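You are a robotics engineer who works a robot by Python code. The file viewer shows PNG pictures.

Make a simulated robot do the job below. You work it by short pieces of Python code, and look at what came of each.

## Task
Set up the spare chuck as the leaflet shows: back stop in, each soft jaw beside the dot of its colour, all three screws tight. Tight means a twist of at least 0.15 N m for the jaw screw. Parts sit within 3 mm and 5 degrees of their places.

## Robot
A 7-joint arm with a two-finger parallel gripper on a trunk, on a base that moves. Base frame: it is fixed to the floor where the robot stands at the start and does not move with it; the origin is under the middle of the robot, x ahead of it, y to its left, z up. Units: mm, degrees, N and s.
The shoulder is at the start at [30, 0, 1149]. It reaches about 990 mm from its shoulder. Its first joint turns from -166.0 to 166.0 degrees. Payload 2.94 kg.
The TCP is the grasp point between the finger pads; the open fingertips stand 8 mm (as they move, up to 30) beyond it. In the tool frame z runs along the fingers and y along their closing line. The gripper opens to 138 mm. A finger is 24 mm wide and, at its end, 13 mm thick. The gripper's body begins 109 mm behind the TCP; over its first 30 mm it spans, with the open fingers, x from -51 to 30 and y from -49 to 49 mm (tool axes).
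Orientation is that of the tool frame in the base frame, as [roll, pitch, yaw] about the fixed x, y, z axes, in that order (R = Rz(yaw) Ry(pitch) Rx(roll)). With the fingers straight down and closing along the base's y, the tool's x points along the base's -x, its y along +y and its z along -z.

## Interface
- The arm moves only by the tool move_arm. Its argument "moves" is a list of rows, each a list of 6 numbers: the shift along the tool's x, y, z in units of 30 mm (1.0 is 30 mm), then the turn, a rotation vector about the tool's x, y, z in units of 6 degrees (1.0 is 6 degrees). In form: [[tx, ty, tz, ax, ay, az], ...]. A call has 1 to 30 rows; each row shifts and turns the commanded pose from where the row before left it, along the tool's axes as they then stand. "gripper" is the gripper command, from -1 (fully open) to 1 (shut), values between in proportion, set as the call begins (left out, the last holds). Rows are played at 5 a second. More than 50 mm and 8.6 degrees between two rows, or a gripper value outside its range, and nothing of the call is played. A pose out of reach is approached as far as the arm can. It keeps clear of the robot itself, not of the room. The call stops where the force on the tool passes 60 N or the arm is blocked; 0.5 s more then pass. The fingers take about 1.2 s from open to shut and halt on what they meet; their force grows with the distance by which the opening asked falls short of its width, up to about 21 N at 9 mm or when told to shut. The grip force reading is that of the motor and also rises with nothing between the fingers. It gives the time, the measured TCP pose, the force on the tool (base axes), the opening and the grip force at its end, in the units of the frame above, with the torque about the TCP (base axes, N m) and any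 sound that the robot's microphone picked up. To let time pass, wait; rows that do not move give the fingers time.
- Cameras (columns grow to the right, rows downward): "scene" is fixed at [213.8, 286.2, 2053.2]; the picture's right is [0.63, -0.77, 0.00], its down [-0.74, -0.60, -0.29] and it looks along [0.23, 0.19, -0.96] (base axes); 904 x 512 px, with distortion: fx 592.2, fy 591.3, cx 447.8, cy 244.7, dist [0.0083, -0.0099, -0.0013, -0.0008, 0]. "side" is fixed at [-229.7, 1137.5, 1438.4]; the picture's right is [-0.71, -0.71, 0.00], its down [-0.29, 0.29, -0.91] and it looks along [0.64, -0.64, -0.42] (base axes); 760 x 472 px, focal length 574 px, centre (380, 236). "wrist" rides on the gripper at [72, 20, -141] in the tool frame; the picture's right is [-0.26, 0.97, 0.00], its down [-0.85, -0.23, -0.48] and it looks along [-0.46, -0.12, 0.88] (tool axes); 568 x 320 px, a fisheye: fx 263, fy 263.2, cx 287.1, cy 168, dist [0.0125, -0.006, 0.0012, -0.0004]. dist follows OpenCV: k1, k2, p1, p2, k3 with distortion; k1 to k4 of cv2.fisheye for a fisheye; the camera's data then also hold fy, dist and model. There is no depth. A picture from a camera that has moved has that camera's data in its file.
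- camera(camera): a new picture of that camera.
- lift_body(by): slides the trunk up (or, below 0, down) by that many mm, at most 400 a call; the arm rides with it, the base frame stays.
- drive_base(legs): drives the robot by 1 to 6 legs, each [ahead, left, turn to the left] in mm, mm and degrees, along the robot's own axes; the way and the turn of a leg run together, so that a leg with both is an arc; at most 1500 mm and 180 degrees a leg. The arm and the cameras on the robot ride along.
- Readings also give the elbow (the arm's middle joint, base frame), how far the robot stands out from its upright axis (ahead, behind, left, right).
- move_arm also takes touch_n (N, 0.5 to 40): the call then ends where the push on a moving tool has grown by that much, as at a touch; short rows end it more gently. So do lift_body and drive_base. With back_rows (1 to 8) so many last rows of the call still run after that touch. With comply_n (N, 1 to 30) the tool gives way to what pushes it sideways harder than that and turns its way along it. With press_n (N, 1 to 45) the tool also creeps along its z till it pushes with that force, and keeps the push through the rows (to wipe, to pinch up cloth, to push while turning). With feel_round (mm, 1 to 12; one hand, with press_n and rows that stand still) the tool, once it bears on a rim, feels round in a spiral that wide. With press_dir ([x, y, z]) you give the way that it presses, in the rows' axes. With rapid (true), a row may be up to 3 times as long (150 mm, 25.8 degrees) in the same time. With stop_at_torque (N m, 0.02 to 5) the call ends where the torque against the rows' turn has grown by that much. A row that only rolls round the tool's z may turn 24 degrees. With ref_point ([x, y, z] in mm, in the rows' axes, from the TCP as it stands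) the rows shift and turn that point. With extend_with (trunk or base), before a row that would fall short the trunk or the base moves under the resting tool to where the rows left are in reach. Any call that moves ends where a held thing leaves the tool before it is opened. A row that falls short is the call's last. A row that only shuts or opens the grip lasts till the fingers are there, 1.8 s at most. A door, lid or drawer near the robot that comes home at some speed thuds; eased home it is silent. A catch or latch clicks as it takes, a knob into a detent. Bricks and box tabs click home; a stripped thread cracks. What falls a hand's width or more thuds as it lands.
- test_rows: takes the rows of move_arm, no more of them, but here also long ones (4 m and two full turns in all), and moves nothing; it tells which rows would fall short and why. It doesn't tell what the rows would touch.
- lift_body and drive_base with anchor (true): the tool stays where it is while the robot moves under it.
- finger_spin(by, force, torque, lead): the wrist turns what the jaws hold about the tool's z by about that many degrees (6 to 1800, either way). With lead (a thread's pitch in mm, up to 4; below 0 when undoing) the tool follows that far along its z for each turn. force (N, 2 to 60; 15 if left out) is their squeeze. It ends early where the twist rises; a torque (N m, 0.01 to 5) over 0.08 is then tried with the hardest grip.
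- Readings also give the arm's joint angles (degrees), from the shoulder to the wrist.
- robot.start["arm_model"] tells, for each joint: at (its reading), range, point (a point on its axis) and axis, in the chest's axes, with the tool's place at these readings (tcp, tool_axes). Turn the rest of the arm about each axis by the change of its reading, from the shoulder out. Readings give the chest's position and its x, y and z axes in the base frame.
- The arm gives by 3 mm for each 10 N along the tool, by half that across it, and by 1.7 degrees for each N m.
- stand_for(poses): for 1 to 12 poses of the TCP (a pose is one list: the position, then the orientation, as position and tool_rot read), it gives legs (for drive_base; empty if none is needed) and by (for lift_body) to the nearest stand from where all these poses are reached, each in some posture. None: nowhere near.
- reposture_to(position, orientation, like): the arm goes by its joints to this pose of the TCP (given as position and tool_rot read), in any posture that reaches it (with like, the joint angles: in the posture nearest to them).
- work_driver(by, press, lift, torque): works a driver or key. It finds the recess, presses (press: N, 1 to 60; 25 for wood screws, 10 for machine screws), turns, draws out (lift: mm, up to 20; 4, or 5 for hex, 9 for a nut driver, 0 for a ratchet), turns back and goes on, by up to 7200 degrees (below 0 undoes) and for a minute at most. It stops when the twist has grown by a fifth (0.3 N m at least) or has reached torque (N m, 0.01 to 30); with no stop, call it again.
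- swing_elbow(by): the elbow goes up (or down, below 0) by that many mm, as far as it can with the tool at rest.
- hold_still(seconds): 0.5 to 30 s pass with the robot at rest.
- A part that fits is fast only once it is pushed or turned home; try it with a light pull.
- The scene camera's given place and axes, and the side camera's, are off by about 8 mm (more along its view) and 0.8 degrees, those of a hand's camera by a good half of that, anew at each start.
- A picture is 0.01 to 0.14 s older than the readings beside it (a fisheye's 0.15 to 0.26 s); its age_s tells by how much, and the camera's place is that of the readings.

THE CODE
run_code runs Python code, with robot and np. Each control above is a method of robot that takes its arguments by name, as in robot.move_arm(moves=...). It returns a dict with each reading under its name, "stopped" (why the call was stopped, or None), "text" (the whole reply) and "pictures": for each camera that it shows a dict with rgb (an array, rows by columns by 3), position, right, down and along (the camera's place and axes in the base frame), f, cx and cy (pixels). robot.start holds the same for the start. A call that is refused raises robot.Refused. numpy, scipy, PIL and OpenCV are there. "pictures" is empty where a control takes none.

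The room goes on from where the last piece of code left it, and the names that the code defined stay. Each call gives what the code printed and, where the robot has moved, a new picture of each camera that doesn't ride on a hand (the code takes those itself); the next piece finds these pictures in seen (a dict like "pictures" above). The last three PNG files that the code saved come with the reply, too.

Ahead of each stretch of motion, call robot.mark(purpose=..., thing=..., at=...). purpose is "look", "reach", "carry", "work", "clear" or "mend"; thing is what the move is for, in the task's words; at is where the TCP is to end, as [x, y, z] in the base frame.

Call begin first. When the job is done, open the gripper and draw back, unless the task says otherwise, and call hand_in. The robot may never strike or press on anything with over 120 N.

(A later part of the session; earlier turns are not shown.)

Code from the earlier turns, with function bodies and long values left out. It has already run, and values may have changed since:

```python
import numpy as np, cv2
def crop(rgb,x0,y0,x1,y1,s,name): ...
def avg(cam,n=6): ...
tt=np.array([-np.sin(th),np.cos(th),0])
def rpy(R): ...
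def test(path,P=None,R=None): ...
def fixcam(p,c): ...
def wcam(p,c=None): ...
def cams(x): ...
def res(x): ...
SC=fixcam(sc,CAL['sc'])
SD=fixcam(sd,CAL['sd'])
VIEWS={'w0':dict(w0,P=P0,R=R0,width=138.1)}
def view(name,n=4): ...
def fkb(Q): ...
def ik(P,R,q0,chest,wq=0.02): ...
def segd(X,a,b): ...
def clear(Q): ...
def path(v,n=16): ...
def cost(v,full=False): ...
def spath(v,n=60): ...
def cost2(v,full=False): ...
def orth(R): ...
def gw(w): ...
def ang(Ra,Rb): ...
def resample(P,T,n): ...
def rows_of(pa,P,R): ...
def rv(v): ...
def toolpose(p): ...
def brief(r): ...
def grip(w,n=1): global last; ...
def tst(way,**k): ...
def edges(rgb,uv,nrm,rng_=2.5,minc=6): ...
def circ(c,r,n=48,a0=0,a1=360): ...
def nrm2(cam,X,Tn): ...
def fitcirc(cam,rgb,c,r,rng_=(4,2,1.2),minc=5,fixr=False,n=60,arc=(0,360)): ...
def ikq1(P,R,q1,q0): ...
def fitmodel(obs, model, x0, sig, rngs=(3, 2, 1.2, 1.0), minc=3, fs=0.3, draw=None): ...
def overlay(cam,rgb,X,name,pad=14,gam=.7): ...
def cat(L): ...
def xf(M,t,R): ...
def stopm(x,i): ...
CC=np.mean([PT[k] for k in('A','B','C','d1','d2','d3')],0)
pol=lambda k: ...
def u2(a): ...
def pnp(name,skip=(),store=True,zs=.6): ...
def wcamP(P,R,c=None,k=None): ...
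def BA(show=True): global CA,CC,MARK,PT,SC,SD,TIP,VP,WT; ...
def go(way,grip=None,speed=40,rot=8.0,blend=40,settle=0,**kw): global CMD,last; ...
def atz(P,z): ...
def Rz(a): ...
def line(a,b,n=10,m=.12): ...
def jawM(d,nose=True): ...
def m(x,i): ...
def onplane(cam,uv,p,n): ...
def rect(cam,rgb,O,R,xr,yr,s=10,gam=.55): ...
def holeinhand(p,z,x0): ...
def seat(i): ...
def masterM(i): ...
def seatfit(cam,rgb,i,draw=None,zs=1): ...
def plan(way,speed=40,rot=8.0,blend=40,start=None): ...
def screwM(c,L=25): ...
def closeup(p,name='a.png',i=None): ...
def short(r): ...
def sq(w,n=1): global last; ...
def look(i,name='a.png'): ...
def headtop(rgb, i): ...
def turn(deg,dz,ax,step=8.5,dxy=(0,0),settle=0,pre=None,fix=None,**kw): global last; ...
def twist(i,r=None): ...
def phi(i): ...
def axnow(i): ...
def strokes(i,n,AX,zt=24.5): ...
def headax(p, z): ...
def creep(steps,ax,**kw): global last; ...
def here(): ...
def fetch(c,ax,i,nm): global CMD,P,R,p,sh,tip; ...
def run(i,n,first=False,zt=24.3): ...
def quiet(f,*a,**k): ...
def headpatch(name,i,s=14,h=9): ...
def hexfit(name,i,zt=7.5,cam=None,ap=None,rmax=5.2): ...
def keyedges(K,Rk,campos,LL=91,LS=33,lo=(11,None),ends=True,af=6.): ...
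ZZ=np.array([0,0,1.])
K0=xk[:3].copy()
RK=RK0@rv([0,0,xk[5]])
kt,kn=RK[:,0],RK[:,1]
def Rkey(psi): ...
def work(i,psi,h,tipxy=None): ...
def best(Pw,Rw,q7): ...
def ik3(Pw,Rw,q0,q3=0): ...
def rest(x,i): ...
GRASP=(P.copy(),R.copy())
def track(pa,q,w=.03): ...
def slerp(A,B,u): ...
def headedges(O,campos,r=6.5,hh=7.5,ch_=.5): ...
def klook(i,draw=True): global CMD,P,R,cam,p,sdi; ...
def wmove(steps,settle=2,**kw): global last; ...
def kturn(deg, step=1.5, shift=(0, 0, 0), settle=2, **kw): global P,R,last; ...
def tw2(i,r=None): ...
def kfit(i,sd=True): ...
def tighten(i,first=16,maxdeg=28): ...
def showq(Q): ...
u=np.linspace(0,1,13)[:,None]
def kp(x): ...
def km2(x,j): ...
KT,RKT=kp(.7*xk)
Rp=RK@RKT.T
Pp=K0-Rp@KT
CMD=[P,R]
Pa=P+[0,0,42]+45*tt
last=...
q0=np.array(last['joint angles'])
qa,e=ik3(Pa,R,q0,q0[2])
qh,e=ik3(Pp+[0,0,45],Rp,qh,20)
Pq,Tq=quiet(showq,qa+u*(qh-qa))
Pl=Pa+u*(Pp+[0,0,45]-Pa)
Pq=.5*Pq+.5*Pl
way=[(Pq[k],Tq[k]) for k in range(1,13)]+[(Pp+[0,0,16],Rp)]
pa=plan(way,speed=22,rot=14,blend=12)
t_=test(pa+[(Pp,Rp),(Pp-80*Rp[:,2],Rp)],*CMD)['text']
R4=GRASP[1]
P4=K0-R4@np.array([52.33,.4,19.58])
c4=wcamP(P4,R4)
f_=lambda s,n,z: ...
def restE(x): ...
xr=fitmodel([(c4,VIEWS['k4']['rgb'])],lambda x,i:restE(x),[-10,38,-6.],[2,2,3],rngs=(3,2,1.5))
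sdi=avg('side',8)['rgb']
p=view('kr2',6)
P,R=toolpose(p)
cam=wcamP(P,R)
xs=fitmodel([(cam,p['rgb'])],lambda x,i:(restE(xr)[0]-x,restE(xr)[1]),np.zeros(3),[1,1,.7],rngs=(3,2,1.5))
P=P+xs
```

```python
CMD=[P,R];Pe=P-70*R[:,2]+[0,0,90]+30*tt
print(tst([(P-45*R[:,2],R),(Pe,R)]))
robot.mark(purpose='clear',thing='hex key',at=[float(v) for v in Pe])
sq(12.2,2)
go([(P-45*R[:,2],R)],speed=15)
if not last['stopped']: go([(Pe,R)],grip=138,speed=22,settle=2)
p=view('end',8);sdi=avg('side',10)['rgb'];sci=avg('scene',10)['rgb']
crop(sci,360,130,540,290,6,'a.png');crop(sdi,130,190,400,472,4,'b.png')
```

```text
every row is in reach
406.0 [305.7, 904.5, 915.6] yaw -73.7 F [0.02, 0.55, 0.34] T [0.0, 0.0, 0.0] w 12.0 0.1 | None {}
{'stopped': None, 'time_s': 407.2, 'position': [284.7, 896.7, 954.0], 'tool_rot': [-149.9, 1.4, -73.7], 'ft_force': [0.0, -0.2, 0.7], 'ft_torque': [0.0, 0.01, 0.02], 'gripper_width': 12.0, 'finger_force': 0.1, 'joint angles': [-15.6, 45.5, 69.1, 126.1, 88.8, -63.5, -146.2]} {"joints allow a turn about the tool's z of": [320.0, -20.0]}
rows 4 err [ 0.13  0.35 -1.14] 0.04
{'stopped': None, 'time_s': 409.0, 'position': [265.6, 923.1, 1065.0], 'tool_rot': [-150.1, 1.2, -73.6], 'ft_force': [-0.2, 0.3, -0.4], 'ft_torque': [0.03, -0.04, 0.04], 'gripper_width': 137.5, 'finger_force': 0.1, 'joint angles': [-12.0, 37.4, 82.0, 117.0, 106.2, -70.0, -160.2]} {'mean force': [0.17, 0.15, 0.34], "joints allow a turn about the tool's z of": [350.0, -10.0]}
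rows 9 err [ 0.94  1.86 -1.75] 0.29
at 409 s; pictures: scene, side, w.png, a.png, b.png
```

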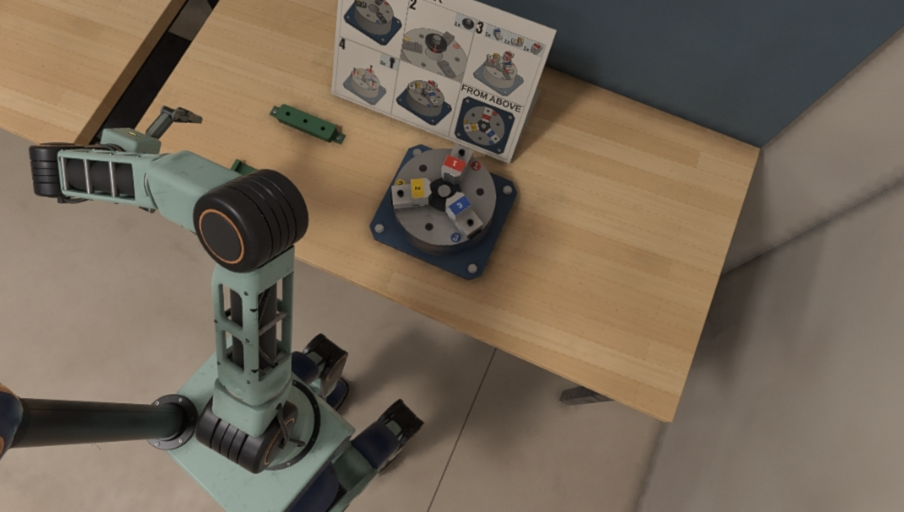

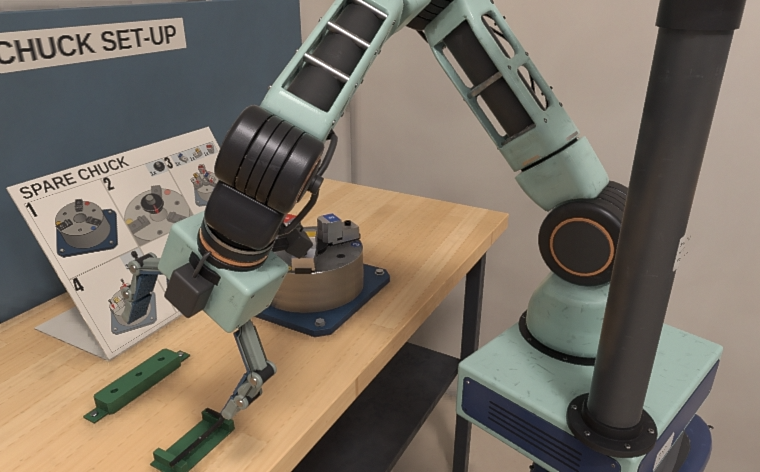

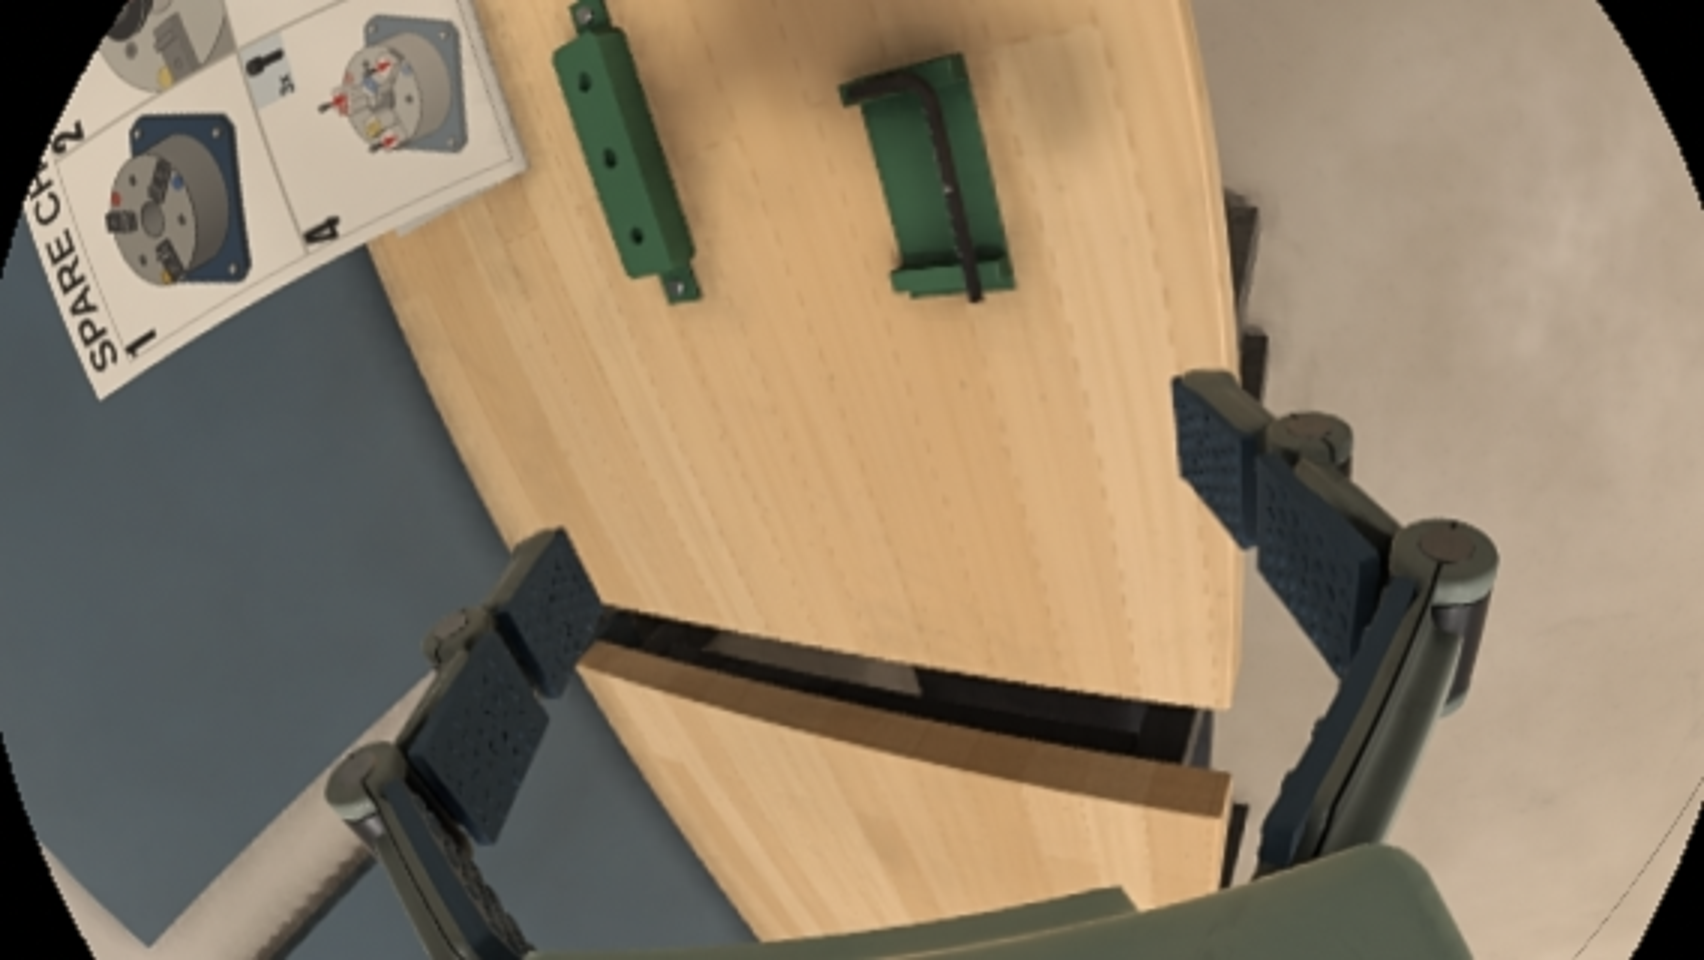

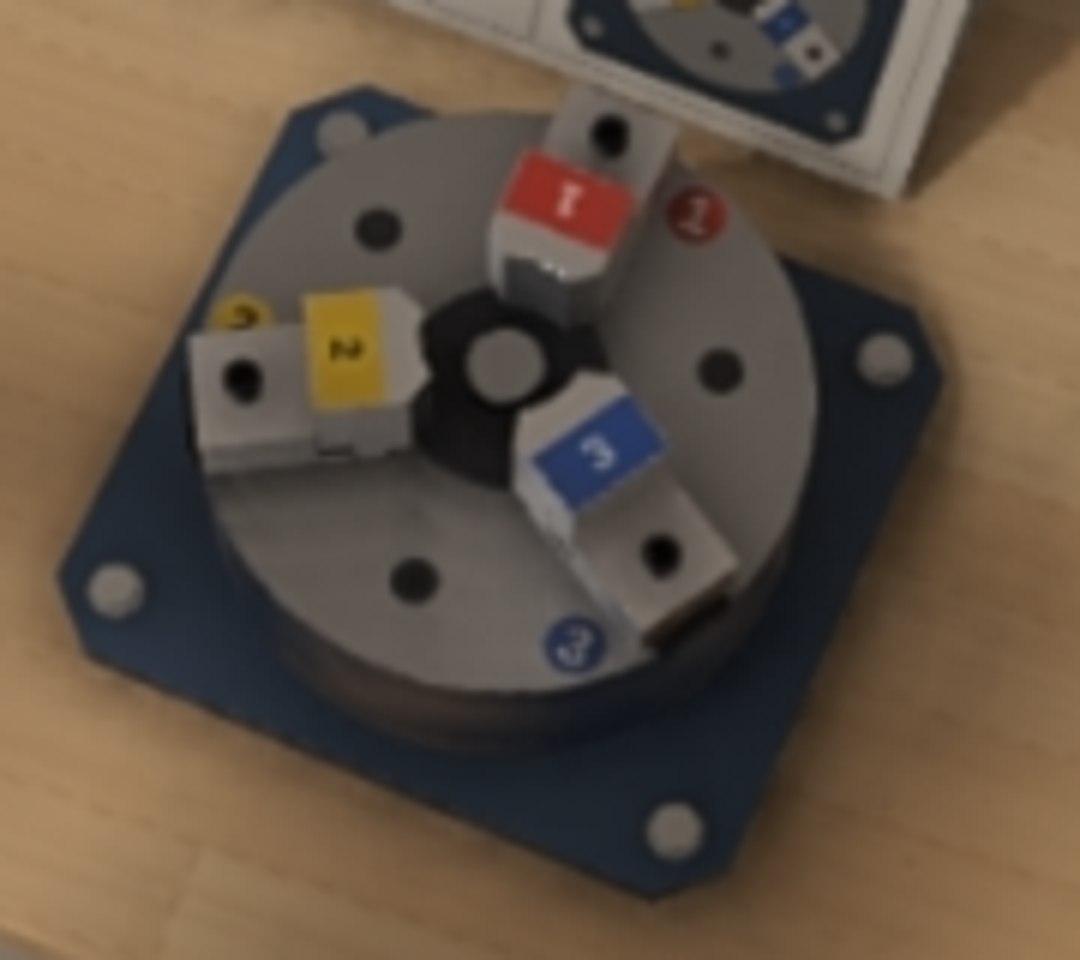

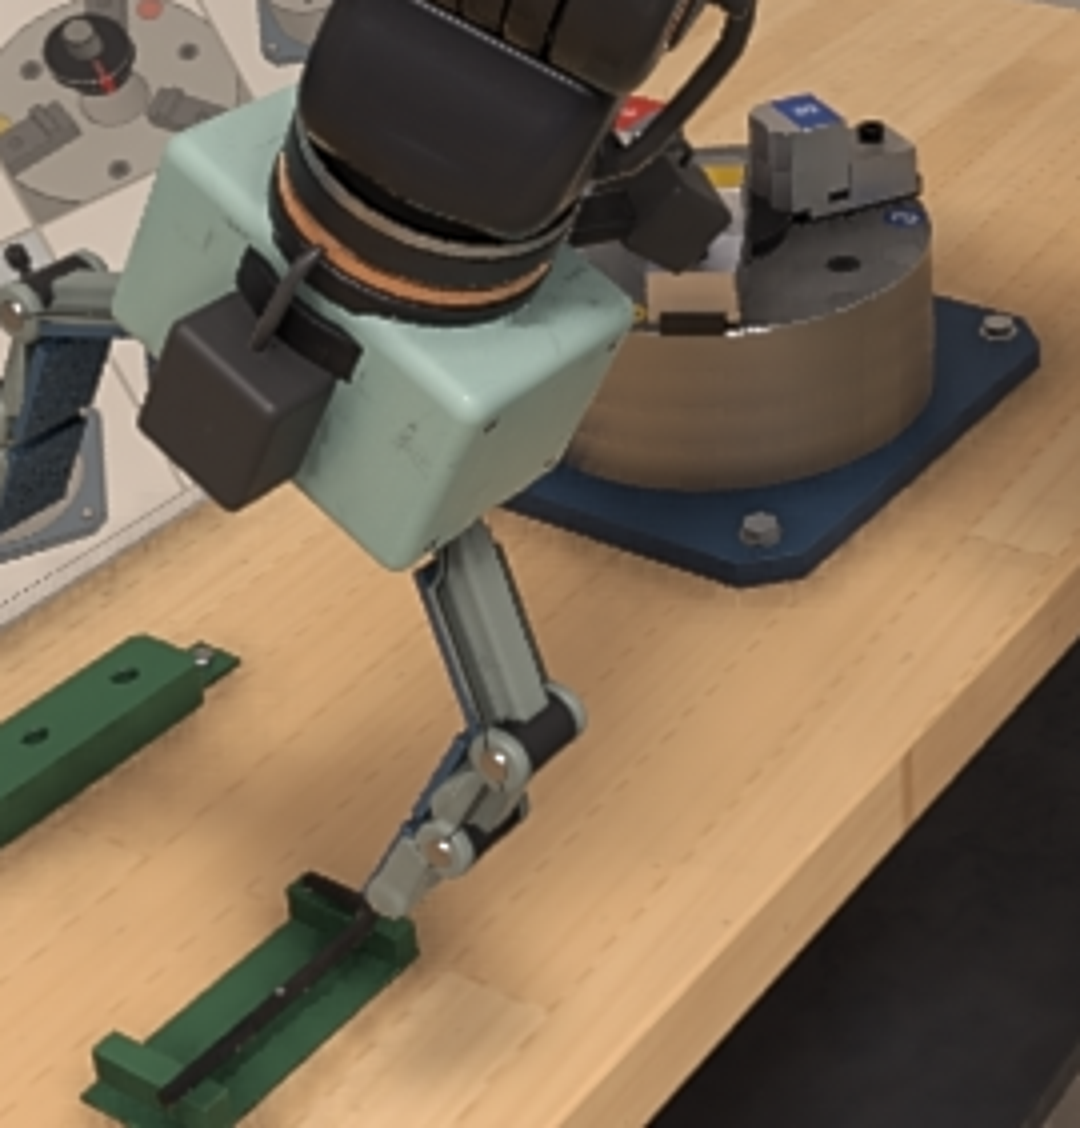

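```python
for i in (1,2,3):
    try: print(i,seatfit(SC,sci,i))
    except Exception as e: print(i,e)
f=fitcirc(SC,sci,atz(CC,994),11.8,rng_=(2,1.5,1));print('back stop knob',f,f[0][:2]-CC[:2])
for n_ in ('k43','k47'):
    c_=wcamP(*quiet(pnp,n_,store=False));f=fitcirc(c_,VIEWS[n_]['rgb'],atz(CC,994),11.5,rng_=(3,2,1));print(n_,f,f[0][:2]-CC[:2])
```

```text
fit [-0.27 -0.24  0.11  0.71] sg [0.42 0.2  0.96 0.34] n 91 med 0.21 inl 0.84
1 [-0.27 -0.24  0.11  0.71]
fit [ 0.25  0.37 -0.11 -0.23] sg [0.09 0.39 0.94 0.3 ] n 95 med 0.09 inl 0.94
2 [ 0.25  0.37 -0.11 -0.23]
fit [-0.18  0.28 -0.1  -0.33] sg [0.27 0.26 0.94 0.39] n 94 med 0.23 inl 0.76
3 [-0.18  0.28 -0.1  -0.33]
back stop knob (array([536.16, 544.02, 994.  ]), np.float64(12.09), 55, 0.16) [0.73 0.28]
k43 (array([536.04, 544.32, 994.  ]), np.float64(11.84), 60, 0.12) [0.61 0.59]
k47 (array([536.1 , 543.81, 994.  ]), np.float64(11.9), 60, 0.12) [0.67 0.08]
at 409 s; pictures: none, as the robot has not moved
```

Request:
hand_in()

```text
Handed in.
```

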